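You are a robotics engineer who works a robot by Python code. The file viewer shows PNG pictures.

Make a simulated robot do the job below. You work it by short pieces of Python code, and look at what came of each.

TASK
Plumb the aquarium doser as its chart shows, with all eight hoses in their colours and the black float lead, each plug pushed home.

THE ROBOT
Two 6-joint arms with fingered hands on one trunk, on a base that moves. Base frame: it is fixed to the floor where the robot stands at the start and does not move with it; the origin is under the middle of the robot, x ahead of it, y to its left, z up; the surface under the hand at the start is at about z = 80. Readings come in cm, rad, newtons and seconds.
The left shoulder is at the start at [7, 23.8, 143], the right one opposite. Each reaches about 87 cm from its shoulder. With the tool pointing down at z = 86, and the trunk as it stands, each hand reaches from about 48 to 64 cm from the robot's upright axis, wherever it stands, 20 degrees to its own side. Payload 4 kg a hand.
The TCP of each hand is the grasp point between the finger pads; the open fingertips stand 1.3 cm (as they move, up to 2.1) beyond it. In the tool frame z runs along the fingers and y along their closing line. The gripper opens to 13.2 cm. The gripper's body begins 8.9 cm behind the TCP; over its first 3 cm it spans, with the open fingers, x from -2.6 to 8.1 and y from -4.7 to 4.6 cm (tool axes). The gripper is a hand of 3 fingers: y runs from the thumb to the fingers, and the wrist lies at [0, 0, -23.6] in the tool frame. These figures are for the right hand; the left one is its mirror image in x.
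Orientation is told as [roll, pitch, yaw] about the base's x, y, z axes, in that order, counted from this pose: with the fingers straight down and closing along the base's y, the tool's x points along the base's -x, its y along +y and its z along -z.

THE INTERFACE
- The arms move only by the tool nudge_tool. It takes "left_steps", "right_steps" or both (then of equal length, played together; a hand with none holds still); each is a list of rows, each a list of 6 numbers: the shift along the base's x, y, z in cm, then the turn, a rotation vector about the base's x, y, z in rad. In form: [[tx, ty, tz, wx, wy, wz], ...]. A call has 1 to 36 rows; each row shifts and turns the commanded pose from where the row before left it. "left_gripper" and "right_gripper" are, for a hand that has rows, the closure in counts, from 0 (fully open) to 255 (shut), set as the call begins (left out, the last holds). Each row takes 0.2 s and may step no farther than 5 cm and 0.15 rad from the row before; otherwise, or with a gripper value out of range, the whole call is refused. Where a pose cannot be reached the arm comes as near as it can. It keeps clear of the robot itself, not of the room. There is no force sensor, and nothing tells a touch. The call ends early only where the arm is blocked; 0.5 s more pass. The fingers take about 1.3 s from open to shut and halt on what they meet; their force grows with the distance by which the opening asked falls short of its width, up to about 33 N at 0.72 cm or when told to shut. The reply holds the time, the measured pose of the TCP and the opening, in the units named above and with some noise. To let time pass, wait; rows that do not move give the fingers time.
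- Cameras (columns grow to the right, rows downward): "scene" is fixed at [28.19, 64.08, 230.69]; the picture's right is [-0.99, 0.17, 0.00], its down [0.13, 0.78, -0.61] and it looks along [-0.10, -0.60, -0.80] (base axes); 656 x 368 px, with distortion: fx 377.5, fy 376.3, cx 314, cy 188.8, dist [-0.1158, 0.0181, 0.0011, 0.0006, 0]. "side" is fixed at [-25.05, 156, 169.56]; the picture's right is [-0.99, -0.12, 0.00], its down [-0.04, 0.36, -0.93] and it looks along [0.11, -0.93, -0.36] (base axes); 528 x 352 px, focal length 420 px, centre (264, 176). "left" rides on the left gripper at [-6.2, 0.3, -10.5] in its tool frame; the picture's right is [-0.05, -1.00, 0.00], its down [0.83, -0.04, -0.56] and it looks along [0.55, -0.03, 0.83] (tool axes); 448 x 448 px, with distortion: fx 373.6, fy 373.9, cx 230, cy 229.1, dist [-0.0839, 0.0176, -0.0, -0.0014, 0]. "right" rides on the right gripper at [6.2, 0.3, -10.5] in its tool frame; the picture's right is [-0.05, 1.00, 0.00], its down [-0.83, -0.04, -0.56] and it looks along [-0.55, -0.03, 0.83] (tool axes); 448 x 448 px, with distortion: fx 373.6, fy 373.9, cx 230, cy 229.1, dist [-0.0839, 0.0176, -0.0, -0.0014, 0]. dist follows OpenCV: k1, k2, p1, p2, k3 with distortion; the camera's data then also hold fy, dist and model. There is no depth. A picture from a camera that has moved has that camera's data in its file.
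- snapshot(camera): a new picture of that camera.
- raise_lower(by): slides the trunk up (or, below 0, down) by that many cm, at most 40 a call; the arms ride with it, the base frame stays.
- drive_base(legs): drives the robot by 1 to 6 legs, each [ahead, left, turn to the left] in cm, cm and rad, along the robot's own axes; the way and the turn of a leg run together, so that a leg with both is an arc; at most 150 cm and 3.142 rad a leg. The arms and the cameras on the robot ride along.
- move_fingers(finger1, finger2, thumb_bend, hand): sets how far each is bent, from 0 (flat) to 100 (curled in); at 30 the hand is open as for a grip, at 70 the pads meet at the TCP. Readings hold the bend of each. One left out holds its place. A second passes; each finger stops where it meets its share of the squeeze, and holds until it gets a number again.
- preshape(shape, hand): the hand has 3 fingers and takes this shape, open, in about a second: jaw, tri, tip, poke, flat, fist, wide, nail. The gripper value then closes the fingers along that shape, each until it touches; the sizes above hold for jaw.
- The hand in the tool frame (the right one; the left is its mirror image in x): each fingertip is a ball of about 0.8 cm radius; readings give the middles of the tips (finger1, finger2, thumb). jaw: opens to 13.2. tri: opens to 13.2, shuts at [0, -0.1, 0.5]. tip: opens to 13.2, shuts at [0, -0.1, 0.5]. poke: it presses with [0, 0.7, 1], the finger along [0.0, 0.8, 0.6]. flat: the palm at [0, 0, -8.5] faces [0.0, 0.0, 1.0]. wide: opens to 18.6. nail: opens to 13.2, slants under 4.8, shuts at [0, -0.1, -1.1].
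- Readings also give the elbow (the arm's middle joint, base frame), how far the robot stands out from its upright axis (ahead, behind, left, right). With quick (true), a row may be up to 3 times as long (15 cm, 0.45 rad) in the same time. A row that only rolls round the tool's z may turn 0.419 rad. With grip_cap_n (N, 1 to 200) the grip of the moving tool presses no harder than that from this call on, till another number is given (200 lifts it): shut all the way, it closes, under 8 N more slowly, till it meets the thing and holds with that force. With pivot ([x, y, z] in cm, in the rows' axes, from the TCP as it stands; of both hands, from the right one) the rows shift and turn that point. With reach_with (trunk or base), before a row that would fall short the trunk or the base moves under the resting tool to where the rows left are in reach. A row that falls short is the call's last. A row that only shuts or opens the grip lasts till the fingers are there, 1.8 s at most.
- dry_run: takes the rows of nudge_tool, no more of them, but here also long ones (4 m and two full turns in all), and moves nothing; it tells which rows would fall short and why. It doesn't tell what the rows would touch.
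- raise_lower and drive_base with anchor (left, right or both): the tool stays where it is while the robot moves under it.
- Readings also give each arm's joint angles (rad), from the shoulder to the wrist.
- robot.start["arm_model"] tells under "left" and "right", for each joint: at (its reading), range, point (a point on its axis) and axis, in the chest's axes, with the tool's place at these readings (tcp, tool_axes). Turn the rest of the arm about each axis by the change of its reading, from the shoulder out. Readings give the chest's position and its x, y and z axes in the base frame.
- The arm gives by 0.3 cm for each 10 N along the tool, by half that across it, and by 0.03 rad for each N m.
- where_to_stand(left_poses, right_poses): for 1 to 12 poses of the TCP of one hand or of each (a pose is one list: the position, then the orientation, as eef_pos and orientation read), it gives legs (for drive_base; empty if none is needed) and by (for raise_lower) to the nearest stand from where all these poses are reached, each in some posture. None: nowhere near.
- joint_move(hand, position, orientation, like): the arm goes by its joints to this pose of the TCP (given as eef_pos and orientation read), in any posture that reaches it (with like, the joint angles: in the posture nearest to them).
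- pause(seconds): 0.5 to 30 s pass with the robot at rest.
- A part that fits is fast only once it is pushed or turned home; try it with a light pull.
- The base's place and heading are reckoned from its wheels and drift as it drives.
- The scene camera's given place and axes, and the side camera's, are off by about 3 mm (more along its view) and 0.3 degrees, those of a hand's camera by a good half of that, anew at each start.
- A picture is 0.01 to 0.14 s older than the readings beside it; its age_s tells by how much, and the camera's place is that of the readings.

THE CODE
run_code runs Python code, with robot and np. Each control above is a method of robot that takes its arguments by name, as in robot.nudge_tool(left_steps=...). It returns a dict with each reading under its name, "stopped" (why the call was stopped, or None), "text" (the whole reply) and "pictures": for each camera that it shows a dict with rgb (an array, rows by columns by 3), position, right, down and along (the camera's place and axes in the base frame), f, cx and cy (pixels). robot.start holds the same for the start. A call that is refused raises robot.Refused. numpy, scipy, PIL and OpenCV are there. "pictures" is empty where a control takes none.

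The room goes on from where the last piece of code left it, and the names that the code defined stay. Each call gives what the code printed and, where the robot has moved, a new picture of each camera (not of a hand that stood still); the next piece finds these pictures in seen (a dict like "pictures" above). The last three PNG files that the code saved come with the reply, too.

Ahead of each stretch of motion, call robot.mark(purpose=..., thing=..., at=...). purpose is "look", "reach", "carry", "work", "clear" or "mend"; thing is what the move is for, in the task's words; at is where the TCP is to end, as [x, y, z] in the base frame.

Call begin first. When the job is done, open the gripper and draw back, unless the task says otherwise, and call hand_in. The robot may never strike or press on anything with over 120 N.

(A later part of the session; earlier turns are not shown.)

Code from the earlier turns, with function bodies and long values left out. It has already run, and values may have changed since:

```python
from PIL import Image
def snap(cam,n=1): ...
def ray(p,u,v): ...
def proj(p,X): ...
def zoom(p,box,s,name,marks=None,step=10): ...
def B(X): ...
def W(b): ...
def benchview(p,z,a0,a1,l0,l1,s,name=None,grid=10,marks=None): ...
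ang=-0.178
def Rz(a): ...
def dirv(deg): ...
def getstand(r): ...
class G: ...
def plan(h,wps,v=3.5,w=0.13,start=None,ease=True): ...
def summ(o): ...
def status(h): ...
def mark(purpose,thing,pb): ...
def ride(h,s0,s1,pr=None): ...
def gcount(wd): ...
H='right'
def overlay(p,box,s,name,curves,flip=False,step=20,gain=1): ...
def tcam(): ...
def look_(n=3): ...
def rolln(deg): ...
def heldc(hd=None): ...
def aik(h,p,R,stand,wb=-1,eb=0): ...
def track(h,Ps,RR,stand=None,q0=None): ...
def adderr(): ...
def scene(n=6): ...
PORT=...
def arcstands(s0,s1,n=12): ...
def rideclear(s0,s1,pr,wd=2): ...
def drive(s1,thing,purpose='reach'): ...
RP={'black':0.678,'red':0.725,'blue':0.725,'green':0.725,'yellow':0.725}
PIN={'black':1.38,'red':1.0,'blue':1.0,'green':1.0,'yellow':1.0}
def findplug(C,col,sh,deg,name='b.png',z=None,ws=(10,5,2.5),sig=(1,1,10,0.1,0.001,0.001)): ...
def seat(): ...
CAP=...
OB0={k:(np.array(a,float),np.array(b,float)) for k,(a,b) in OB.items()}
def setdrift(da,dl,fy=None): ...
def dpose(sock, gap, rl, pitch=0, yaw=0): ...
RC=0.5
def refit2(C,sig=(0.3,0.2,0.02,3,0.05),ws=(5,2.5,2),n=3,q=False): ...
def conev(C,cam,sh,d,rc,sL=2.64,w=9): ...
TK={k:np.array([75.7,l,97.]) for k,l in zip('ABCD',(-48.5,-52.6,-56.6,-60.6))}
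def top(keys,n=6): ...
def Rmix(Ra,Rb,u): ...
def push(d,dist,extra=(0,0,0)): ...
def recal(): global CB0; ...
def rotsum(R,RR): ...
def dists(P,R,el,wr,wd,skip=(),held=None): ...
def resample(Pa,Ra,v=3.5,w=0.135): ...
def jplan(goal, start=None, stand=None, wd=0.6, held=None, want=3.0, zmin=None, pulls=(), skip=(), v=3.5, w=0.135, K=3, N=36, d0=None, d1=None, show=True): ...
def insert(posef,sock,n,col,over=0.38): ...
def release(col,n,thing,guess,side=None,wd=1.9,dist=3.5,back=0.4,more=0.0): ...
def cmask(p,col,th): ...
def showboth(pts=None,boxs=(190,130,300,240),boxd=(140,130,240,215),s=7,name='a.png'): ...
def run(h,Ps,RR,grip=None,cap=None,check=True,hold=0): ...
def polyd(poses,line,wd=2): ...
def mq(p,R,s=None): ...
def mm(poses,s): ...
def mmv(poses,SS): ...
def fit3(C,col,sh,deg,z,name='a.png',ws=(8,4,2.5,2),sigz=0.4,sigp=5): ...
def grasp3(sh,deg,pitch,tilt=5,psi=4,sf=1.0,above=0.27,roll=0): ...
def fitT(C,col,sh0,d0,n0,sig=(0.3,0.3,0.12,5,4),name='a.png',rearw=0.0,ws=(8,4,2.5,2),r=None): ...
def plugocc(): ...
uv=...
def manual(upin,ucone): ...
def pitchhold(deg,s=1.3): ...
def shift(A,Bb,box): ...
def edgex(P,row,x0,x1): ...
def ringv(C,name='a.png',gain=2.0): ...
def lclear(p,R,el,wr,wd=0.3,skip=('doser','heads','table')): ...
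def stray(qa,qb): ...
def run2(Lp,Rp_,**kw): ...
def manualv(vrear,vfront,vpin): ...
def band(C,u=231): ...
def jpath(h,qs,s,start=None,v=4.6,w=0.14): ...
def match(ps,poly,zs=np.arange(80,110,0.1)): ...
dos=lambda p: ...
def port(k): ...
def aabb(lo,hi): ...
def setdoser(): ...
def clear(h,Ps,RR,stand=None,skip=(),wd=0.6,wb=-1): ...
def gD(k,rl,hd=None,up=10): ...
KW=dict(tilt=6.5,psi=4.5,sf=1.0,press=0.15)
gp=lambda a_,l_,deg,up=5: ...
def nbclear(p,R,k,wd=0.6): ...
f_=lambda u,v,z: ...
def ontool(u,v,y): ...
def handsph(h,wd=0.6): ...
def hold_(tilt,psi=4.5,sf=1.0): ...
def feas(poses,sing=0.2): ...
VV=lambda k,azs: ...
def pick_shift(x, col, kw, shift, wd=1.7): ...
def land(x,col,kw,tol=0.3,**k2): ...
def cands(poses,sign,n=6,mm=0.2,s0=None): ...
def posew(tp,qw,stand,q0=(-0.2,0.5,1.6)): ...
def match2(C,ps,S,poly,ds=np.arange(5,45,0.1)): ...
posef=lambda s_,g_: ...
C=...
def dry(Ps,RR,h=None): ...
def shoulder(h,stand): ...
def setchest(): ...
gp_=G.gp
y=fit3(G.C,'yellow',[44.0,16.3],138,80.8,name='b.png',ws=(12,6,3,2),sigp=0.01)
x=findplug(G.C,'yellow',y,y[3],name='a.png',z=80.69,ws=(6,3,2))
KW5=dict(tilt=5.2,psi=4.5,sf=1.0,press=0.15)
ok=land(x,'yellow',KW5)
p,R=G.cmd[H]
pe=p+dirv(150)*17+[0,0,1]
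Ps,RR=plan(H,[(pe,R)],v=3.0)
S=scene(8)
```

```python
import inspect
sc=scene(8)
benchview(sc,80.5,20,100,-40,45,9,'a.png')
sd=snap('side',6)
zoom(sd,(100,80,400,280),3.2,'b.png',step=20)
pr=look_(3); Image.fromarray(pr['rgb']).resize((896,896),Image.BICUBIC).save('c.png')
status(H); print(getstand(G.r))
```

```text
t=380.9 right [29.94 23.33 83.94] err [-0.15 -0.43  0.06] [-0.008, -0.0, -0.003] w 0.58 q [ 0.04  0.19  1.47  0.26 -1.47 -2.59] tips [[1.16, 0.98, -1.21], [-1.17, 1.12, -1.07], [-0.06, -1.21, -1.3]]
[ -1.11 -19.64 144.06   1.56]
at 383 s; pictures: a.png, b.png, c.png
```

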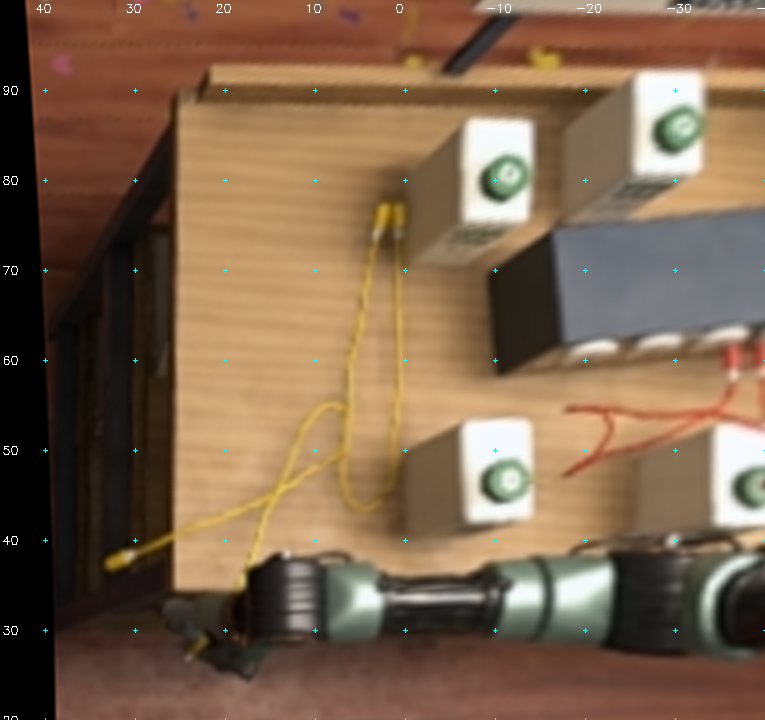

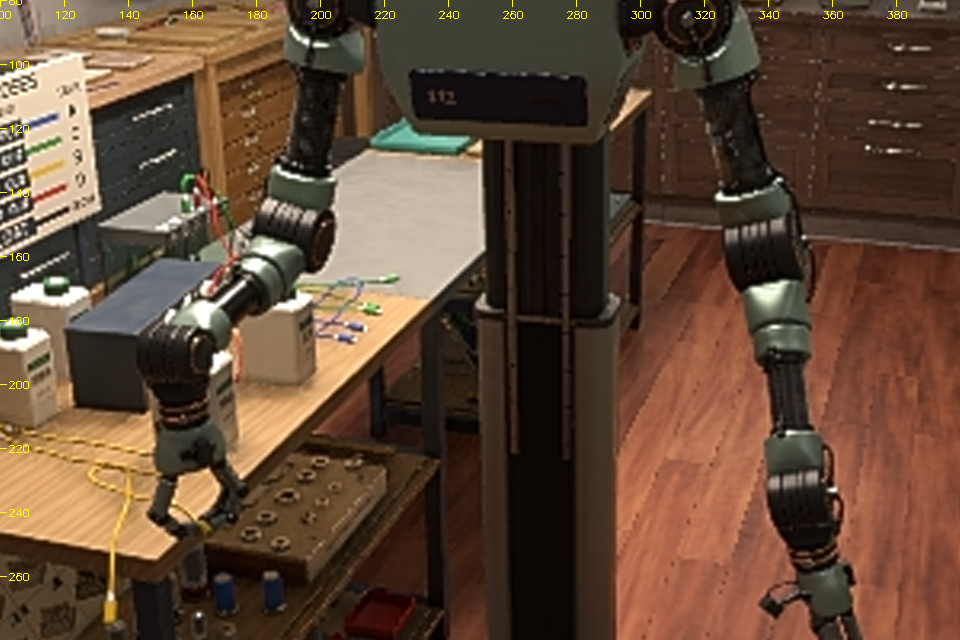

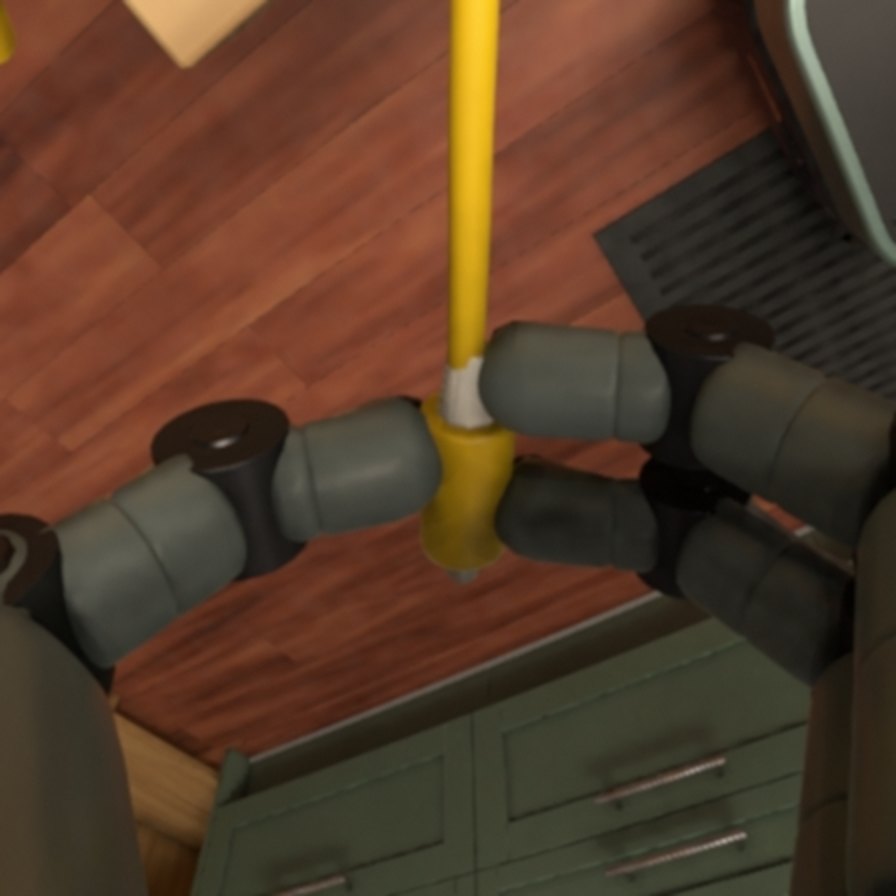

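```python
print(B(sc['position']),B(sd['position']),ang)
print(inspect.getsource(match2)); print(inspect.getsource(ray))
u=proj(sc,W([37.8,32,80.5]));print(u)
o1,w1=ray(sc,*u);o2,w2=ray(sd,134.3,270.5)
A=np.array([w1,-w2]).T;t=np.linalg.lstsq(A,o2-o1,rcond=None)[0];print(B(o1+w1*t[0]),B(o2+w2*t[1]))
sc=scene(16)
benchview(sc,80.5,30,65,-5,36,22,'a.png',grid=5)
sd=snap('side',12)
zoom(sd,(95,200,175,280),11,'b.png',step=10)
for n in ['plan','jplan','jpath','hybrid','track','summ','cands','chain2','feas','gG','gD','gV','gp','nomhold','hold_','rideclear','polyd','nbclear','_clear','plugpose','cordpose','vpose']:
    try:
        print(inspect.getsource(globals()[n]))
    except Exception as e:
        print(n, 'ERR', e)
```

```text
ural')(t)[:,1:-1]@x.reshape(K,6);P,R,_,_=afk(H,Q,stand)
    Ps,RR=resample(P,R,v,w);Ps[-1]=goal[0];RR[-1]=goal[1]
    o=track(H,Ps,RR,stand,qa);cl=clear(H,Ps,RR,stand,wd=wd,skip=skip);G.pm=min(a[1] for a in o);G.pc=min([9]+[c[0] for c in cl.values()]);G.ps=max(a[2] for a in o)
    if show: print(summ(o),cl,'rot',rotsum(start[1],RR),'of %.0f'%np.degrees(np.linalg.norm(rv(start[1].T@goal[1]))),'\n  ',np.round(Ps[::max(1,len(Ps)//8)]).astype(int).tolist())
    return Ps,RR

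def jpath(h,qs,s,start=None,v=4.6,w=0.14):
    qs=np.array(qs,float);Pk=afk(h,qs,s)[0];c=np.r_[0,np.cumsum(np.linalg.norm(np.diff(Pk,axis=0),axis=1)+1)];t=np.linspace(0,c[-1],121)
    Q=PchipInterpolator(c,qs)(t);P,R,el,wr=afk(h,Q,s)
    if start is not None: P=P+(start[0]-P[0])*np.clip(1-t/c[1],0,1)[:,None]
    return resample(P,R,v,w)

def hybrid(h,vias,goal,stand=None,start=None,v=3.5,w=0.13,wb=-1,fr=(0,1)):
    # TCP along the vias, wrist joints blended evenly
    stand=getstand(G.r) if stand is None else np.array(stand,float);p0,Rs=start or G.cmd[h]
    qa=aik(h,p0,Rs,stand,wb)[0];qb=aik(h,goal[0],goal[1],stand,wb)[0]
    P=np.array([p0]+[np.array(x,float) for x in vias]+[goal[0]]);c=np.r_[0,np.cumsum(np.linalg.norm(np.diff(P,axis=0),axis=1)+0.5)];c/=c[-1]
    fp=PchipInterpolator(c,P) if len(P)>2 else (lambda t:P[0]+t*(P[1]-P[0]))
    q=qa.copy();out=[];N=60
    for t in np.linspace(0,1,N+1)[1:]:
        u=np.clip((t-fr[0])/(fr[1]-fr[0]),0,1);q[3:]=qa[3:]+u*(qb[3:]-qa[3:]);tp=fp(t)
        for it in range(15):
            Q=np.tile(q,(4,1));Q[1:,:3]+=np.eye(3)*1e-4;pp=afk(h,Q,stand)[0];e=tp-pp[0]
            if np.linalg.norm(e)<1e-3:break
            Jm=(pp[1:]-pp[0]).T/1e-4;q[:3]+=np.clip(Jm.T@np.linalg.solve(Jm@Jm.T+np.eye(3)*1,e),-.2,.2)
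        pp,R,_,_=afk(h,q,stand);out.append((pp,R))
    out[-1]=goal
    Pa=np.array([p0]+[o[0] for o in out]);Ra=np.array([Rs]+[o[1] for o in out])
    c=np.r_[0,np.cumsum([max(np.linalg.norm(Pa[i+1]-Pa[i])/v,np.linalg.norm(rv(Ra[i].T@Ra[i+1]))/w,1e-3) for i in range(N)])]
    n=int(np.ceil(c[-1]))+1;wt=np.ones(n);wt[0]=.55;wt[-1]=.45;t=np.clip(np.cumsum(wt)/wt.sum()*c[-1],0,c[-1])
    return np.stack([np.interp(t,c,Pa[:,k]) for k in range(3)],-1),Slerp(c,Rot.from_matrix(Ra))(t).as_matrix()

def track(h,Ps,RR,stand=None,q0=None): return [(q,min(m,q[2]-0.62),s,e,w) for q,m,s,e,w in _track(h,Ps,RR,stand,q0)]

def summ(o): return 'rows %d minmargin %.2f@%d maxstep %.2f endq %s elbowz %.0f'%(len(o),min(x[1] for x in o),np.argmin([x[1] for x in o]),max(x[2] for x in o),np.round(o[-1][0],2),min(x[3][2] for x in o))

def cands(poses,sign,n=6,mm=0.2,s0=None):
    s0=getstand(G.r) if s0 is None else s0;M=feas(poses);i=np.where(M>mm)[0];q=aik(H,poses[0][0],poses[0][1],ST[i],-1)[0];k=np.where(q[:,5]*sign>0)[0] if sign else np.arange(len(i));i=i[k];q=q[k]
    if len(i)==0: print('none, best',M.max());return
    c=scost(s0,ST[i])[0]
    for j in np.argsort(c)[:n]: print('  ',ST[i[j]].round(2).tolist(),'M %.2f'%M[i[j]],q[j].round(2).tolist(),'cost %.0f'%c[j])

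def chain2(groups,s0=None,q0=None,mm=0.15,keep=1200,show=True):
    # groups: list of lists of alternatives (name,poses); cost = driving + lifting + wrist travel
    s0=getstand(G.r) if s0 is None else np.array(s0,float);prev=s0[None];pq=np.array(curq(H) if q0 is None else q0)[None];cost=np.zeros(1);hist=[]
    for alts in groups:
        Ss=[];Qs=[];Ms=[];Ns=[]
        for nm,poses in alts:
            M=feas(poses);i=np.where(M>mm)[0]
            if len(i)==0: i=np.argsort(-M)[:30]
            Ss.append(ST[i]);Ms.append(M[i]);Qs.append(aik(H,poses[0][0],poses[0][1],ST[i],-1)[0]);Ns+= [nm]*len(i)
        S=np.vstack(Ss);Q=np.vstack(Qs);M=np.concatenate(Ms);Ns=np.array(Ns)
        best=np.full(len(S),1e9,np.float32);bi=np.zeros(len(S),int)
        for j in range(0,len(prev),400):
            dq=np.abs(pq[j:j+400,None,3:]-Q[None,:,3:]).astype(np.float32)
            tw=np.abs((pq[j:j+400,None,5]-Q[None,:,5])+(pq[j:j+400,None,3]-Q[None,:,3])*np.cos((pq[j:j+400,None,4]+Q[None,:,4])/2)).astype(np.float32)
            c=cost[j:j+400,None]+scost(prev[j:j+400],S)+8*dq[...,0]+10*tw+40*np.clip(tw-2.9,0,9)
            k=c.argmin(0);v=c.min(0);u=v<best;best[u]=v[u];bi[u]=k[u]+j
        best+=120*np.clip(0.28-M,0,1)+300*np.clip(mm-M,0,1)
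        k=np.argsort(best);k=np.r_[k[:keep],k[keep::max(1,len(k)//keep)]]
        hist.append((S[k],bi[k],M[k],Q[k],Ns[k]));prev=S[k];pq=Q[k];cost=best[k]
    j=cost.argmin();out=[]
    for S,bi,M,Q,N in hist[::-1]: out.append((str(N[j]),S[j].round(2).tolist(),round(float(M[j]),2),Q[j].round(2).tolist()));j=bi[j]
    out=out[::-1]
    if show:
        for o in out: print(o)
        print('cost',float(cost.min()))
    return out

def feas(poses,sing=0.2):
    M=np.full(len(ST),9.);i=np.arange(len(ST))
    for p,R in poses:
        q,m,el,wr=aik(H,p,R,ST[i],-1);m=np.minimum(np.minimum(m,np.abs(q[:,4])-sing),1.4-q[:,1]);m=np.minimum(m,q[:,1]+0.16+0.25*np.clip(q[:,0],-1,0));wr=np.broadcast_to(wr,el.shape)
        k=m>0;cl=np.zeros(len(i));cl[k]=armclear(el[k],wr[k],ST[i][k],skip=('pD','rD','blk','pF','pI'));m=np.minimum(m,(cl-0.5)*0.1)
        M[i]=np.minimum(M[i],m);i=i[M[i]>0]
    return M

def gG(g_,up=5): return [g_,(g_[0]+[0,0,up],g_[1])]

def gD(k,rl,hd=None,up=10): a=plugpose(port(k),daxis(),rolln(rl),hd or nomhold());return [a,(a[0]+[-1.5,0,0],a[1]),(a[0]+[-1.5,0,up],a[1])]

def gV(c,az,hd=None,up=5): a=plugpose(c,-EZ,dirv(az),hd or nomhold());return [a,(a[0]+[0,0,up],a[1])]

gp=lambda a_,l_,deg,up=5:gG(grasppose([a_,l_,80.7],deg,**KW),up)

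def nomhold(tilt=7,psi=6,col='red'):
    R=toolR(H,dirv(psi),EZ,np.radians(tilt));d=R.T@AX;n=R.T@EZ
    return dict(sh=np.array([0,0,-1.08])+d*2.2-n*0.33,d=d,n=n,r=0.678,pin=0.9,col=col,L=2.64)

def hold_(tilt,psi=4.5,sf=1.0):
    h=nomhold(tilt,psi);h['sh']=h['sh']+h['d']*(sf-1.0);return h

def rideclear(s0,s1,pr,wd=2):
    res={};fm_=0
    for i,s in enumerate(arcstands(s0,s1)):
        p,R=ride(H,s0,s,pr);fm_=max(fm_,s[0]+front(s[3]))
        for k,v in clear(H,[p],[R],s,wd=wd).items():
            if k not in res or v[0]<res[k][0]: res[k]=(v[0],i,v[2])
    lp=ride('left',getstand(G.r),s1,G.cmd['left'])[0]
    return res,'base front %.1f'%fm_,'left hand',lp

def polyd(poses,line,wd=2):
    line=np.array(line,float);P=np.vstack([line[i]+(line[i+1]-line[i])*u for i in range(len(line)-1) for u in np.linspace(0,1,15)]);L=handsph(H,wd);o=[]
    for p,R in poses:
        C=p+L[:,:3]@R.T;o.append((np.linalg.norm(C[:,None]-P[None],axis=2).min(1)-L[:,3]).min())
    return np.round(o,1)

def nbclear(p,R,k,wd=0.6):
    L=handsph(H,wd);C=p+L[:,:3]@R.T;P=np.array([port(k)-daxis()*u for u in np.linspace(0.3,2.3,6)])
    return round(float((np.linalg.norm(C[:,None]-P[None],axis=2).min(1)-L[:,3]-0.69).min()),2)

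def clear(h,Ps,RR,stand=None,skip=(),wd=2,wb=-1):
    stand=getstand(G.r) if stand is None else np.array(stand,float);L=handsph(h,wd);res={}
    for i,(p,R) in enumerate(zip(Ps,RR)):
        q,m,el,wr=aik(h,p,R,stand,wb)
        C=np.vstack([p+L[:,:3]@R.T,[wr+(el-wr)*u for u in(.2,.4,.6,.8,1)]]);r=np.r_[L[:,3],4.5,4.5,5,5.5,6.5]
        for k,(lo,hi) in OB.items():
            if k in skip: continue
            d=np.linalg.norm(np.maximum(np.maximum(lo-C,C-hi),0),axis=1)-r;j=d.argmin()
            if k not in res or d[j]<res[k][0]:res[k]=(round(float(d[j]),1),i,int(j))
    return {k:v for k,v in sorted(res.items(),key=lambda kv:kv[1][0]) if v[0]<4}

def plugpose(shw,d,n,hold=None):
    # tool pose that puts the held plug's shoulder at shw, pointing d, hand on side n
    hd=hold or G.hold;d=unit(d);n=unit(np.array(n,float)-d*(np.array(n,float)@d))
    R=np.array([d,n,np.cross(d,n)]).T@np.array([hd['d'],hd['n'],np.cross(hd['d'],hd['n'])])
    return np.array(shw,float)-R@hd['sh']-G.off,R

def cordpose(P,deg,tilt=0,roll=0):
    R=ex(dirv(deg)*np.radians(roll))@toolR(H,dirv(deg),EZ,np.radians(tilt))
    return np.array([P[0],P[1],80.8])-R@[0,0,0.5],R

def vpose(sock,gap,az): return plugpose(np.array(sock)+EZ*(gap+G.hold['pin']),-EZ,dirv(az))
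at 383 s; pictures: a.png, b.png
```

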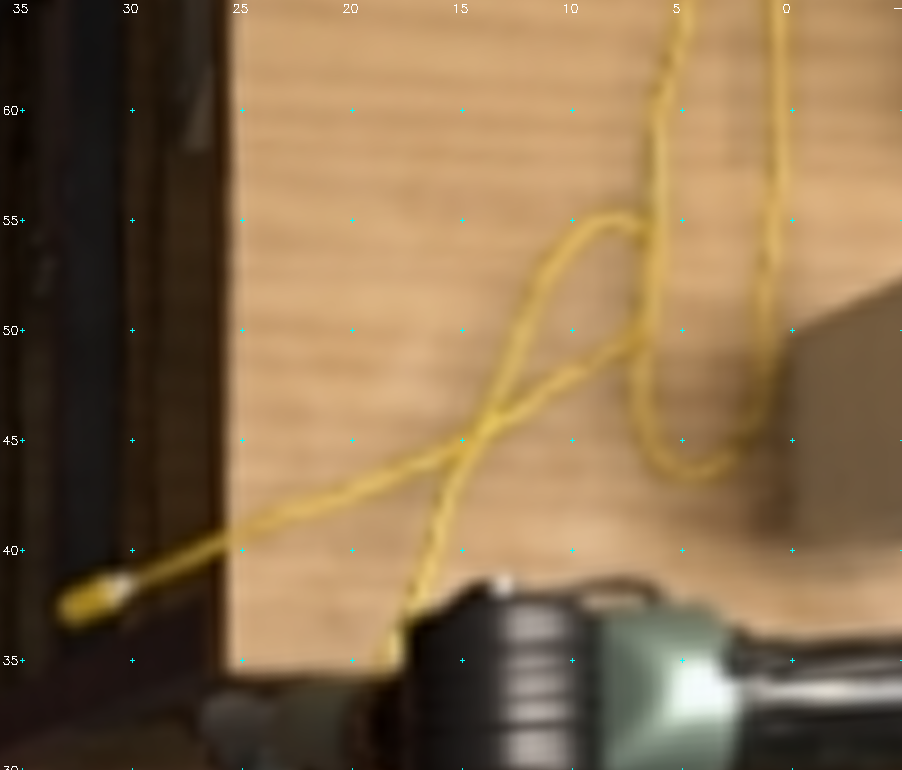

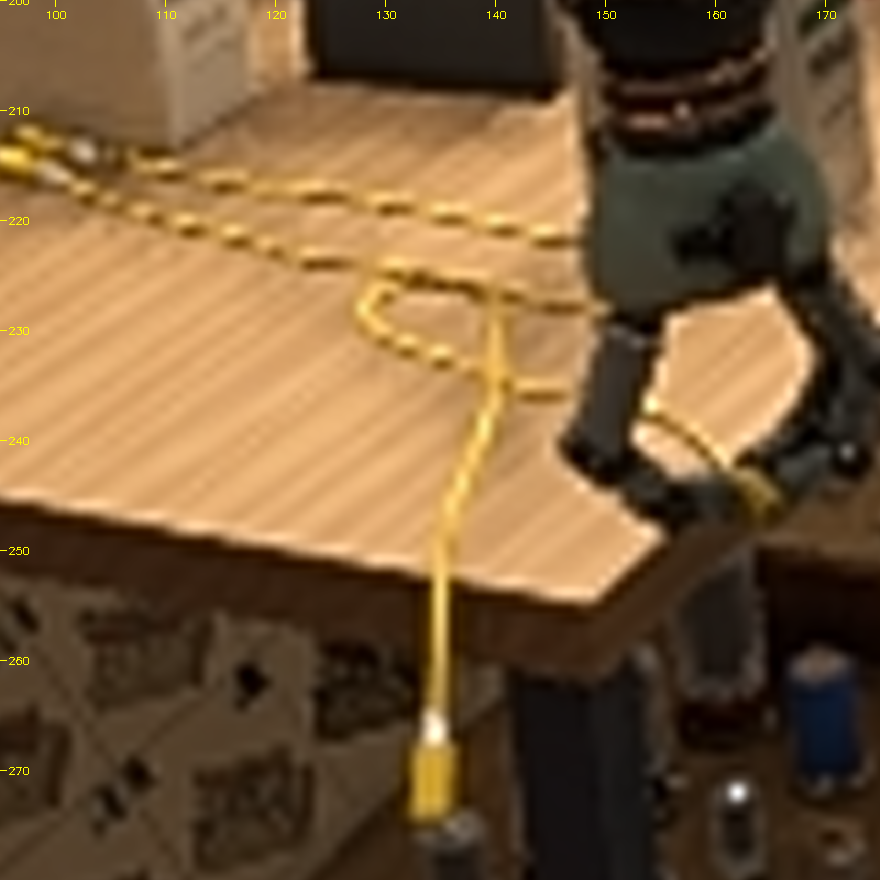

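```python
print(B(sc['position']),B(sd['position']),ang)
u=proj(sc,W([37.8,32,80.5]));print(u)
o1,w1=ray(sc,*u);o2,w2=ray(sd,134.0,270.5)
A=np.array([w1,-w2]).T;t=np.linalg.lstsq(A,o2-o1,rcond=None)[0];print(B(o1+w1*t[0]),B(o2+w2*t[1]))
print({k:(np.round(v[0],1).tolist(),np.round(v[1],1).tolist()) for k,v in OB0.items()})
print(PORT,TK,CAP,RP,PIN,KW)
print(G.hold)
```

```text
[ 16.28  68.05 230.76] [-52.26 149.09 169.56] -0.178
[256.69 348.15]
[38.51 30.81 75.55] [37.9  30.33 75.57]
{'table': ([33.0, -250.0, 70.0], [92.0, 25.0, 80.0]), 'doser': ([57.7, -19.6, 80.0], [70.5, -10.2, 94.0]), 'heads': ([56.8, -17.3, 88.4], [58.4, -12.2, 93.3]), 'tank': ([73.3, -68.6, 80.0], [88.0, -45.5, 97.0]), 'FR': ([39.3, -32.6, 80.0], [49.5, -25.6, 94.2]), 'FL': ([39.5, -7.3, 80.0], [50.2, 0.0, 94.2]), 'BL': ([70.6, -8.0, 80.0], [81.0, -0.6, 94.2]), 'BR': ([74.3, -25.0, 80.0], [85.0, -17.6, 94.2]), 'cFR': ([41.0, -31.4, 93.0], [45.2, -27.2, 96.7]), 'cFL': ([41.4, -5.8, 93.0], [45.6, -1.6, 96.7]), 'cBL': ([72.4, -6.4, 93.0], [76.6, -2.2, 96.7]), 'cBR': ([76.0, -23.4, 93.0], [80.2, -19.2, 96.7]), 'chart': ([88.5, -52.0, 96.0], [91.0, 0.0, 128.0]), 'rail': ([88.0, -47.0, 80.0], [91.0, 22.0, 84.5]), 'pF': ([75.0, -66.1, 97.0], [82.0, -64.5, 106.0]), 'pI': ([42.0, -30.3, 96.0], [48.0, -22.0, 103.5]), 'pD': ([70.5, -62.0, 95.0], [77.0, -57.0, 105.0]), 'rD': ([63.0, -61.0, 80.0], [72.0, -55.0, 97.0]), 'doser1': ([58.6, -27.6, 80.0], [71.3, -18.3, 94.0]), 'doser2': ([59.4, -35.5, 80.0], [72.2, -26.3, 94.0]), 'doser3': ([60.3, -43.7, 80.0], [73.1, -34.2, 94.0]), 'heads1': ([57.6, -24.2, 88.4], [59.1, -19.1, 93.3]), 'heads2': ([58.3, -31.0, 88.4], [59.9, -26.0, 93.3]), 'heads3': ([59.0, -37.9, 88.4], [60.6, -32.8, 93.3]), 'blk': ([54.0, -66.0, 82.0], [72.0, -42.0, 88.5]), 'pC': ([72.0, -68.0, 97.0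], [79.0, -55.8, 106.0])}
{'in1': -12.5, 'out1': -15.75, 'in2': -19.4, 'out2': -22.65, 'in3': -26.3, 'out3': -29.55, 'in4': -33.2, 'out4': -36.45, 'float': -40.83} {'A': array([ 75.7, -48.5,  97. ]), 'B': array([ 75.7, -52.6,  97. ]), 'C': array([ 75.7, -56.6,  97. ]), 'D': array([ 75.7, -60.6,  97. ]), 'F': array([ 75.7, -65.3,  97. ])} {'IRON': array([ 43. , -29.3,  96.3]), 'POTASH': array([43.5, -3.7, 96.3]), 'CARBON': array([74.5, -4.3, 96.3]), 'NITRATE': array([ 78.1, -21.3,  96.3])} {'black': 0.678, 'red': 0.69, 'blue': 0.69, 'green': 0.69, 'yellow': 0.69} {'black': 1.38, 'red': 1.0, 'blue': 1.0, 'green': 1.0, 'yellow': 1.0} {'tilt': 6.5, 'psi': 4.5, 'sf': 1.0, 'press': 0.15}
{'sh': array([-1.99, -0.21, -0.71]), 'd': array([-0.99, -0.1 ,  0.09]), 'n': array([-0.09,  0.  , -1.  ]), 'r': 0.7, 'pin': 1.0, 'col': 'yellow', 'L': 2.64}
at 383 s; pictures: none, as the robot has not moved
```

```python
p0,R0=G.cmd[H]
wps=[(np.array([31.5,24.8,90.]),Rz(np.radians(-3))@R0),(np.array([37,26.5,98.5]),Rz(np.radians(-16))@R0)]
Ps,RR=plan(H,wps,v=2.6);print(summ(track(H,Ps,RR)),clear(H,Ps,RR),dry(Ps,RR))
mark('carry','yellow hose',port('out3'))
run(H,Ps,RR);status(H)
sc=scene(8)
benchview(sc,80.5,25,85,-40,42,11,'a.png')
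sd=snap('side',6)
zoom(sd,(80,150,220,300),6,'b.png',step=20)
```

```text
rows 8 minmargin 0.22@7 maxstep 0.07 endq [ 0.14  0.47  1.72  0.53 -1.78 -2.21] elbowz 113 {} True
t=385.3 right [36.87 26.19 98.66] err [-0.13 -0.31  0.16] [-0.003, 0.008, -0.004] w 0.52 q [ 0.13  0.48  1.74  0.55 -1.78 -2.2 ] tips [[1.16, 0.98, -1.21], [-1.17, 1.12, -1.07], [-0.08, -1.2, -1.2]]
at 386 s; pictures: scene, right, side, a.png, b.png
```

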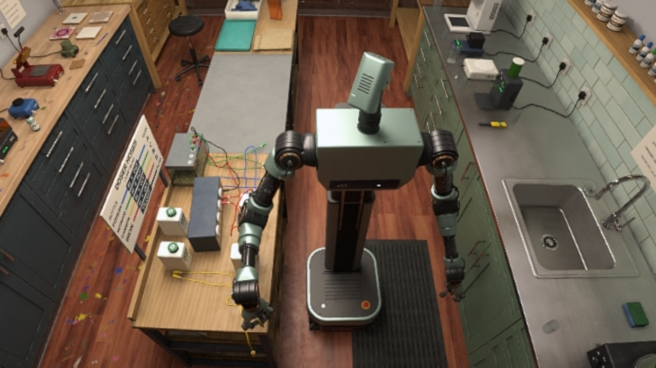

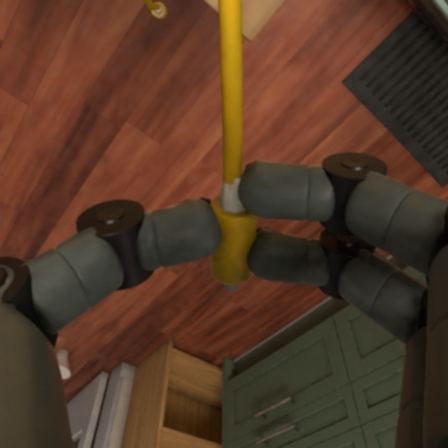

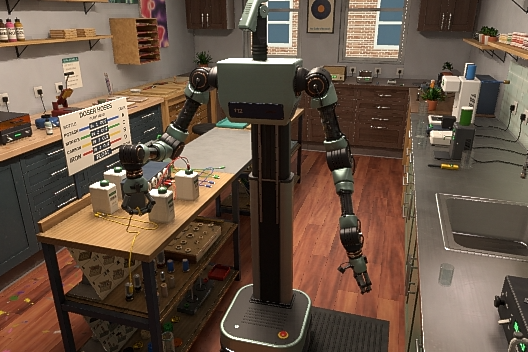

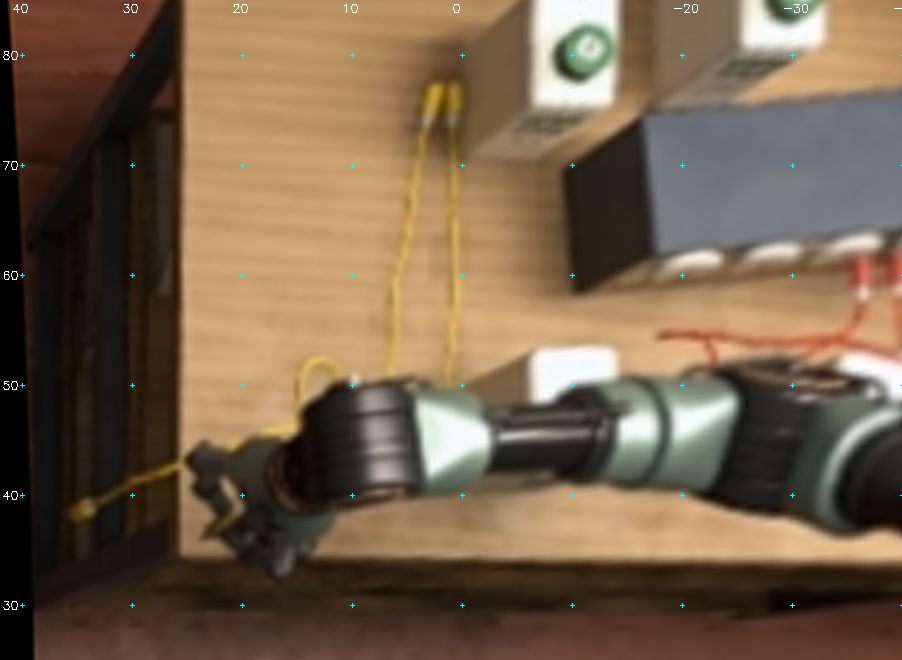

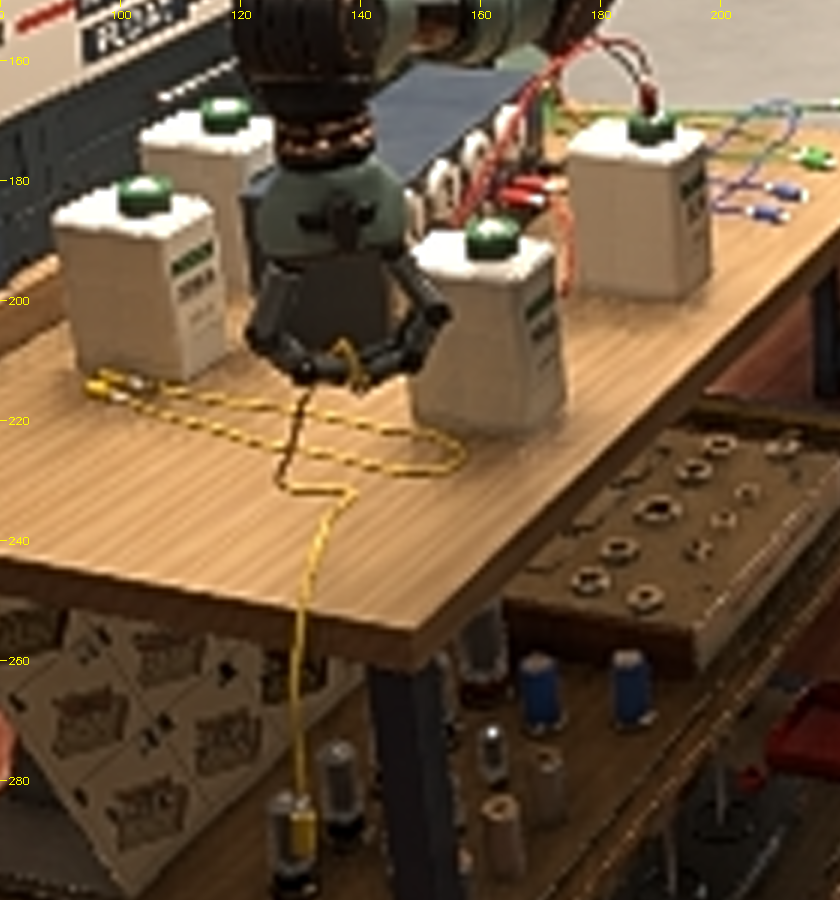

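```python
p0,R0=G.cmd[H];s0=getstand(G.r);s1=np.array([0,-28,s0[2],1.0])
wps=[(np.array([48,23,103.]),Rz(np.radians(-18))@R0),(np.array([56,12,105.5]),Rz(np.radians(-42))@R0)]
Ps,RR=plan(H,wps,v=3.3);print(summ(track(H,Ps,RR)),clear(H,Ps,RR),dry(Ps,RR))
print([np.round(ride(H,s0,s,wps[-1])[0],1).tolist() for s in arcstands(s0,s1)][::2])
print(rideclear(s0,s1,wps[-1]))
setdrift(0,0)
for gp_ in (0,1.2): 
    p,R=dpose(port('out3'),gp_,12.5);print(p,aik(H,p,R,s1,-1)[:2],clear(H,[p],[R],s1))
```

```text
right hand would fall short: row 7, 8, 9 (row 7: the arm can't take that pose from this posture; short by 3.3 cm and 0.087 rad; the last pose is in reach with the trunk moved by -45.0 cm; with reach_with the robot looks for a place from which the rows are in reach)
right fingertips at the last pose, as now bent (base frame): [[56.0, 0.5, 106.7], [56.4, 2.9, 106.8], [58.4, 1.3, 106.8]]
rows 9 minmargin -1.00@6 maxstep 0.35 endq [-0.55  1.57  1.91  1.31 -0.98 -1.13] elbowz 117 {} False
[[56.0, 12.0, 105.5], [59.2, 5.2, 105.5], [61.8, -1.9, 105.5], [63.7, -9.2, 105.5], [64.9, -16.7, 105.5], [65.4, -24.2, 105.5], [65.2, -31.7, 105.5]]
({}, 'base front 28.3', 'left hand', array([-25.37,  18.47,  66.58]))
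[ 56.8  -30.18  84.44] (array([-0.31,  0.62,  1.64,  0.4 , -1.44, -0.69]), np.float64(0.5657384314498379)) {'pI': (-0.3, 0, 40), 'FR': (-0.2, 0, 35), 'cFR': (2.3, 0, 41), 'heads': (0.7, 0, 11), 'doser': (0.72, 0, 52)}
[ 55.61 -30.28  84.44] (array([-0.34,  0.61,  1.67,  0.39, -1.45, -0.67]), np.float64(0.5592086467685924)) {'pI': (-0.3, 0, 39), 'FR': (-0.2, 0, 35), 'cFR': (1.1, 0, 41), 'heads': (1.85, 0, 11), 'doser': (1.04, 0, 52)}
at 386 s; pictures: scene, side
```

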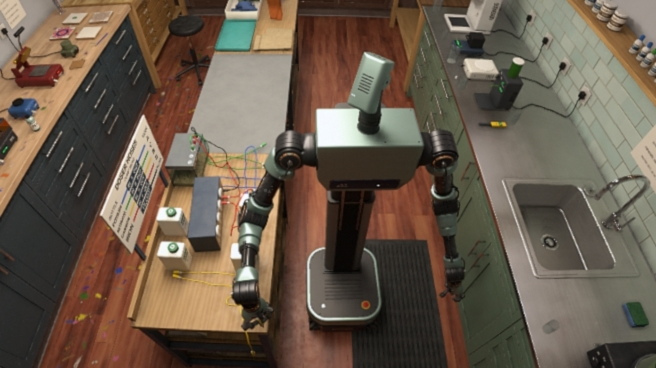

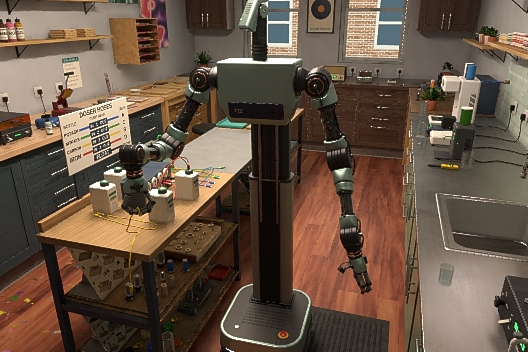

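```python
def hd_(R,hd=None):
    hd=hd or G.hold;d=R@hd['d'];return 'head %.0f pitch %.0f toolz'%(np.degrees(np.arctan2(d[1],d[0])),np.degrees(np.arcsin(d[2]))),np.round(R[:,2],2)
print(hd_(R0))
for tp,qw in [((56,12,104),(0.5,-1.5,-1.4)),((56,12,104),(0.6,-1.7,-1.3)),((56,12,104),(0.4,-1.6,-1.2)),((55,14,104),(0.5,-1.7,-1.2)),((54,14,103),(0.6,-1.8,-1.2))]:
    pr_,q=posew(np.array(tp,float),qw,s0);print(np.round(q,2),hd_(pr_[1]),aik(H,*pr_,s0,-1)[1],rideclear(s0,s1,pr_)[0],np.round(ride(H,s0,s1,pr_)[0],1))
```

```text
('head 125 pitch 0 toolz', array([-0.06,  0.07, -1.  ]))
[-0.63  1.4   2.14  0.5  -1.5  -1.4 ] ('head 111 pitch -16 toolz', array([ 0.6 ,  0.08, -0.8 ])) 0.3707572106996966 {} [ 65.2 -31.7 104. ]
[-0.39  1.19  2.04  0.6  -1.7  -1.3 ] ('head 90 pitch -11 toolz', array([ 0.51, -0.08, -0.85])) 0.3071300000000001 {} [ 65.2 -31.7 104. ]
[-0.55  1.25  2.14  0.4  -1.6  -1.2 ] ('head 96 pitch -6 toolz', array([ 0.62,  0.07, -0.78])) 0.37534361616957446 {} [ 65.2 -31.7 104. ]
[-0.35  1.11  2.05  0.5  -1.7  -1.2 ] ('head 84 pitch -3 toolz', array([ 0.52, -0.  , -0.85])) 0.3071300000000001 {} [ 65.4 -29.5 104. ]
[-0.22  1.02  1.95  0.6  -1.8  -1.2 ] ('head 76 pitch -6 toolz', array([ 0.4 , -0.11, -0.91])) 0.20713000000000004 {} [ 64.6 -29.  103. ]
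at 386 s; pictures: none, as the robot has not moved
```

```python
pr_,q=posew(np.array((55,13,104.)),(0.5,-1.68,-1.25),s0)
Ps,RR=jplan(pr_,pulls=[(0.5,np.array([47.5,22.5,102.]),0.6)])
if dry(Ps,RR) and G.pm>0.1:
    run(H,Ps,RR);status(H)
    drive(s1,'yellow hose',None);print(setchest())
sc=scene(8)
benchview(sc,80.5,25,85,-50,42,10,'a.png')
sd=snap('side',6)
zoom(sd,(80,130,220,300),5.5,'b.png',step=20)
```

```text
rows 8 minmargin 0.23@0 maxstep 0.18 endq [-0.41  1.16  2.08  0.5  -1.68 -1.25] elbowz 116 {} rot 47 of 47 
   [[39, 26, 99], [42, 25, 100], [45, 24, 101], [48, 22, 102], [50, 20, 103], [52, 17, 103], [54, 14, 104], [55, 13, 104]]
t=388.5 right [ 54.95  12.73 104.03] err [-0.05 -0.27  0.03] [0.001, 0.009, -0.001] w 0.49 q [-0.43  1.2   2.09  0.54 -1.66 -1.21] tips [[1.16, 0.98, -1.21], [-1.17, 1.12, -1.07], [-0.08, -1.2, -1.2]]
stand [ -0.23 -28.27 144.11   0.99] t 391.1 hand [ 64.98 -31.53 104.1 ]
[  0.27  -2.33 144.18]
at 391 s; pictures: scene, right, left, side, a.png, b.png
```

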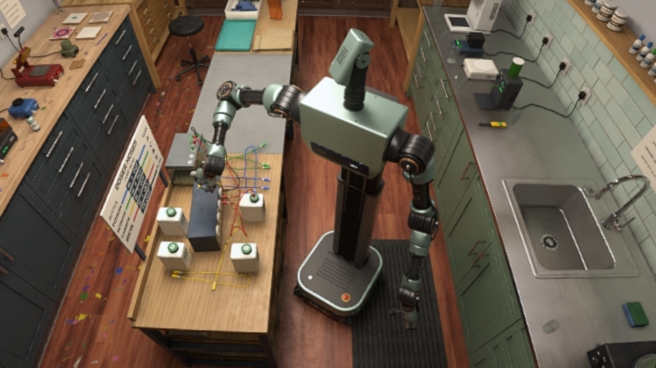

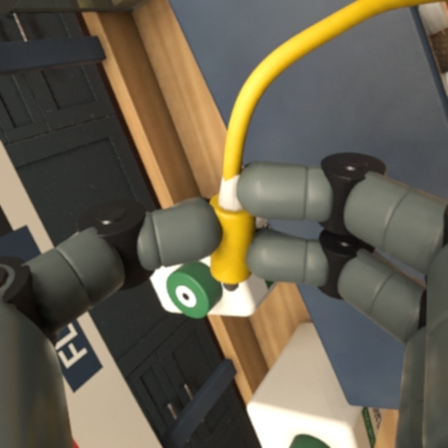

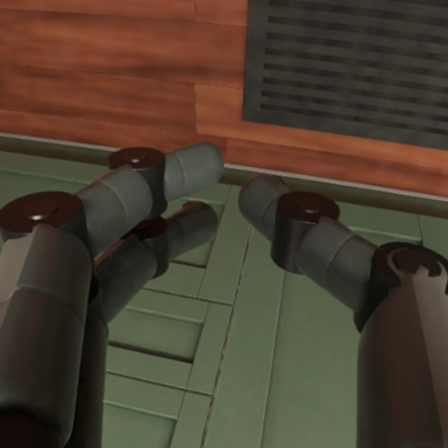

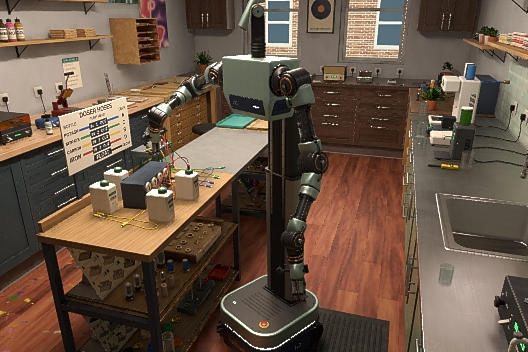

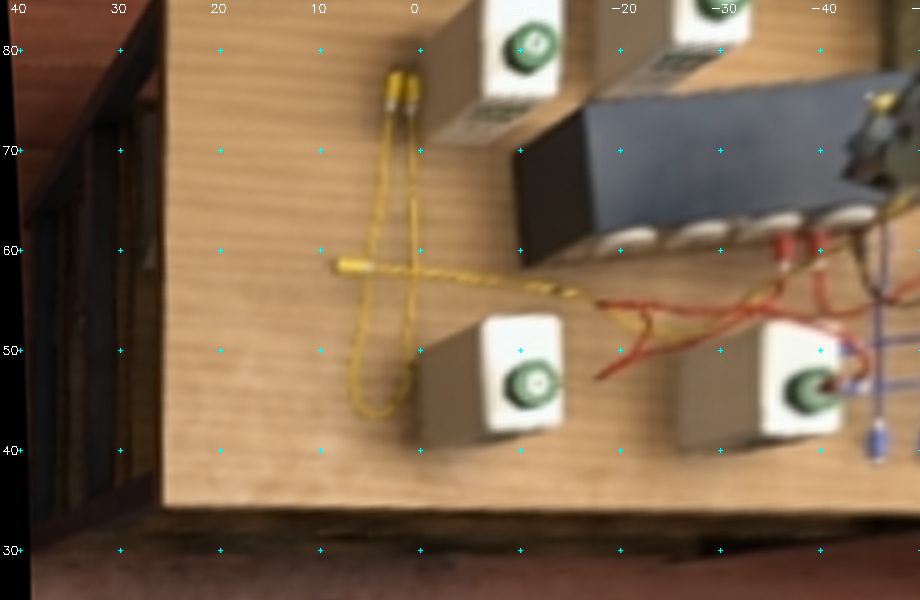

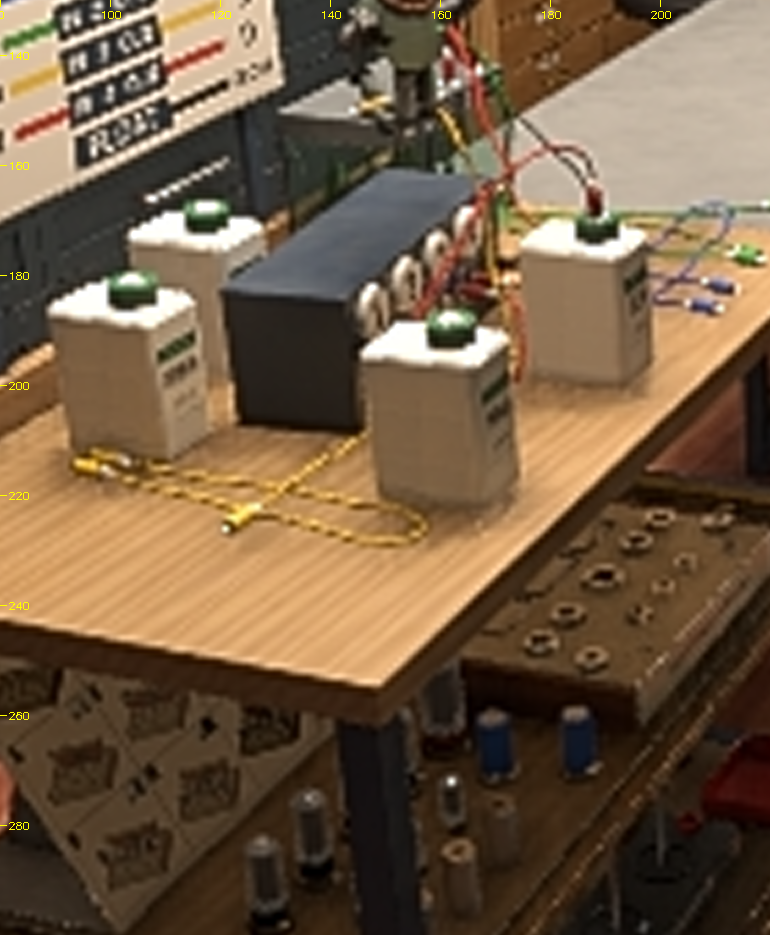

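```python
sc=scene(20);sd=snap('side',20)
zoom(sc,(195,165,275,265),10,'a.png',step=10)
zoom(sd,(140,125,205,210),11,'b.png',step=10)
print(edgex(sc,188,186,198))
```

```text
192.94
at 391 s; pictures: a.png, b.png
```

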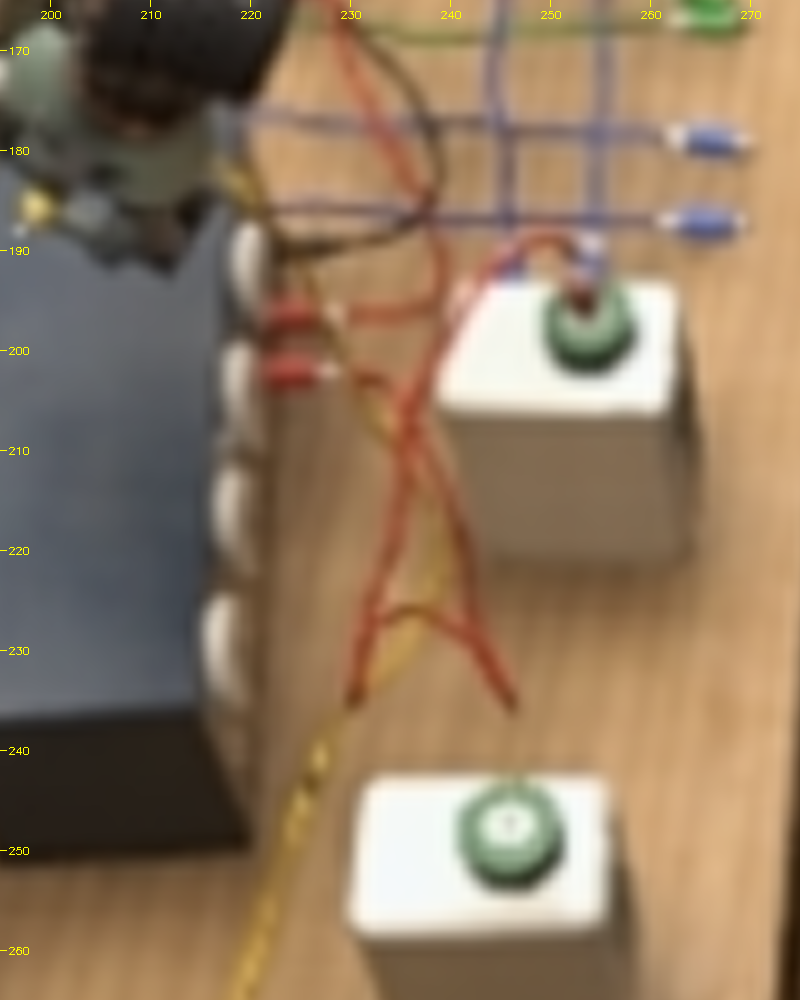

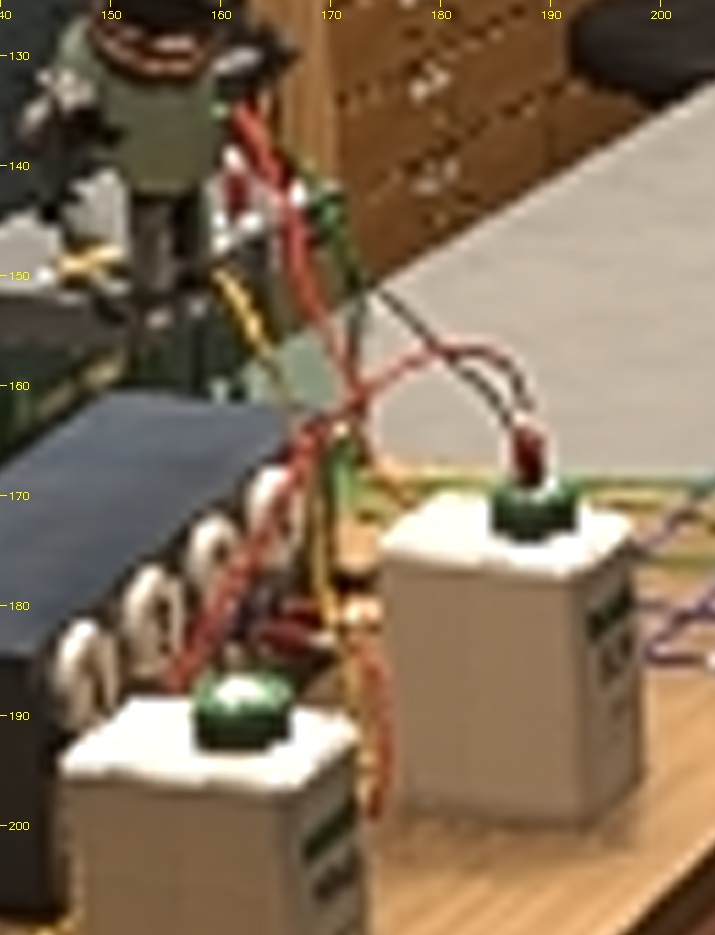

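```python
def curve3(p1,pts1,p2,poly2):
    poly2=np.array(poly2,float);Q=np.vstack([poly2[i]+(poly2[i+1]-poly2[i])*u for i in range(len(poly2)-1) for u in np.linspace(0,1,20)]);rs=[ray(p2,*q) for q in Q];out=[]
    for u in pts1:
        o1,w1=ray(p1,*u);best=(9e9,)
        for o2,w2 in rs:
            t=np.linalg.lstsq(np.array([w1,-w2]).T,o2-o1,rcond=None)[0];e=np.linalg.norm(o1+w1*t[0]-o2-w2*t[1])
            if e<best[0]:best=(e,B(o1+w1*t[0]))
        out.append(np.r_[best[1],best[0]])
    return np.round(out,1)
print(curve3(sc,[(250,189),(245,191.5),(241,197),(237,204),(235,213),(233,223),(231.5,230)],sd,[(187,160),(183,156.5),(178,158),(173,161),(168,165),(164,173),(160,181),(156,187),(153,194),(152,200)]))
print(curve3(sc,[(219,183),(224,192),(229,199),(235,208),(239,215)],sd,[(160,150),(163,155),(167,163),(169,172),(170,180),(172,188),(174,197)]))
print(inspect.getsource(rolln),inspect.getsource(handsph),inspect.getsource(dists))
C=look_(4);refit2(C)
uv=[proj(C,W(np.array(x))) for x in [CAP['NITRATE'],CAP['CARBON']]];print(uv)
overlay(C,np.array([0,0,448,448]),2,'a.png',uv+heldc(),step=40)
```

```text
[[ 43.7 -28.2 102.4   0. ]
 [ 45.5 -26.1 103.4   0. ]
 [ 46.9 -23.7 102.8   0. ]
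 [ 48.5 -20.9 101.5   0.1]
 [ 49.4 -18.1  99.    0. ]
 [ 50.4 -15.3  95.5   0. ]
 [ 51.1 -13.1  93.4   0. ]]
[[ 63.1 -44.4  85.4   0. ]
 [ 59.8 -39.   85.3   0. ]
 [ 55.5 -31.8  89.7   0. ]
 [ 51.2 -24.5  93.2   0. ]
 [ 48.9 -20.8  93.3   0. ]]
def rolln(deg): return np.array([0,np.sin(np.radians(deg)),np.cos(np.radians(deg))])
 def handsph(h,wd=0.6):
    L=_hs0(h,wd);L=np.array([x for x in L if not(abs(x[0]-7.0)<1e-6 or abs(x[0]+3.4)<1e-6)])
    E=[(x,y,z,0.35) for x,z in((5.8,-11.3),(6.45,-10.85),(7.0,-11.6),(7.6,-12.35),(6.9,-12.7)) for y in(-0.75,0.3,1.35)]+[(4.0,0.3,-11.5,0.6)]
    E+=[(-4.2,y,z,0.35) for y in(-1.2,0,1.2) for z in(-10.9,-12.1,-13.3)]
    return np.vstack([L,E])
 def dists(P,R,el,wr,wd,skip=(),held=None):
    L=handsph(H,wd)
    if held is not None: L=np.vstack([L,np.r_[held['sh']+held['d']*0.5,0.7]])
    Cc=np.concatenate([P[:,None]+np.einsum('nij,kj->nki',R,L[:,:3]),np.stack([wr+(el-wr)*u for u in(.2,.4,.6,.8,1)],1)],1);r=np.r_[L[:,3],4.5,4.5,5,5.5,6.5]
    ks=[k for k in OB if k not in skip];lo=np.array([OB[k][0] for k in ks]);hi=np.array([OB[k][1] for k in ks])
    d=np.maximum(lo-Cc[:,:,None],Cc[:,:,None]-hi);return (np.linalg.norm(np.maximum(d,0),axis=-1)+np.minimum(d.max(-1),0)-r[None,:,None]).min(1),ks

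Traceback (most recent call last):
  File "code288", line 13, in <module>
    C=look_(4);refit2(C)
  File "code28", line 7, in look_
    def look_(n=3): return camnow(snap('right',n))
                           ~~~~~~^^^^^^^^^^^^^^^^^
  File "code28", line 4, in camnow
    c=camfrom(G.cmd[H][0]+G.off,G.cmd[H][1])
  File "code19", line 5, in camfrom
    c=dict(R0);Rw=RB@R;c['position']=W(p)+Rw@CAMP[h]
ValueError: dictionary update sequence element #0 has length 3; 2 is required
at 391 s; pictures: none, as the robot has not moved
```

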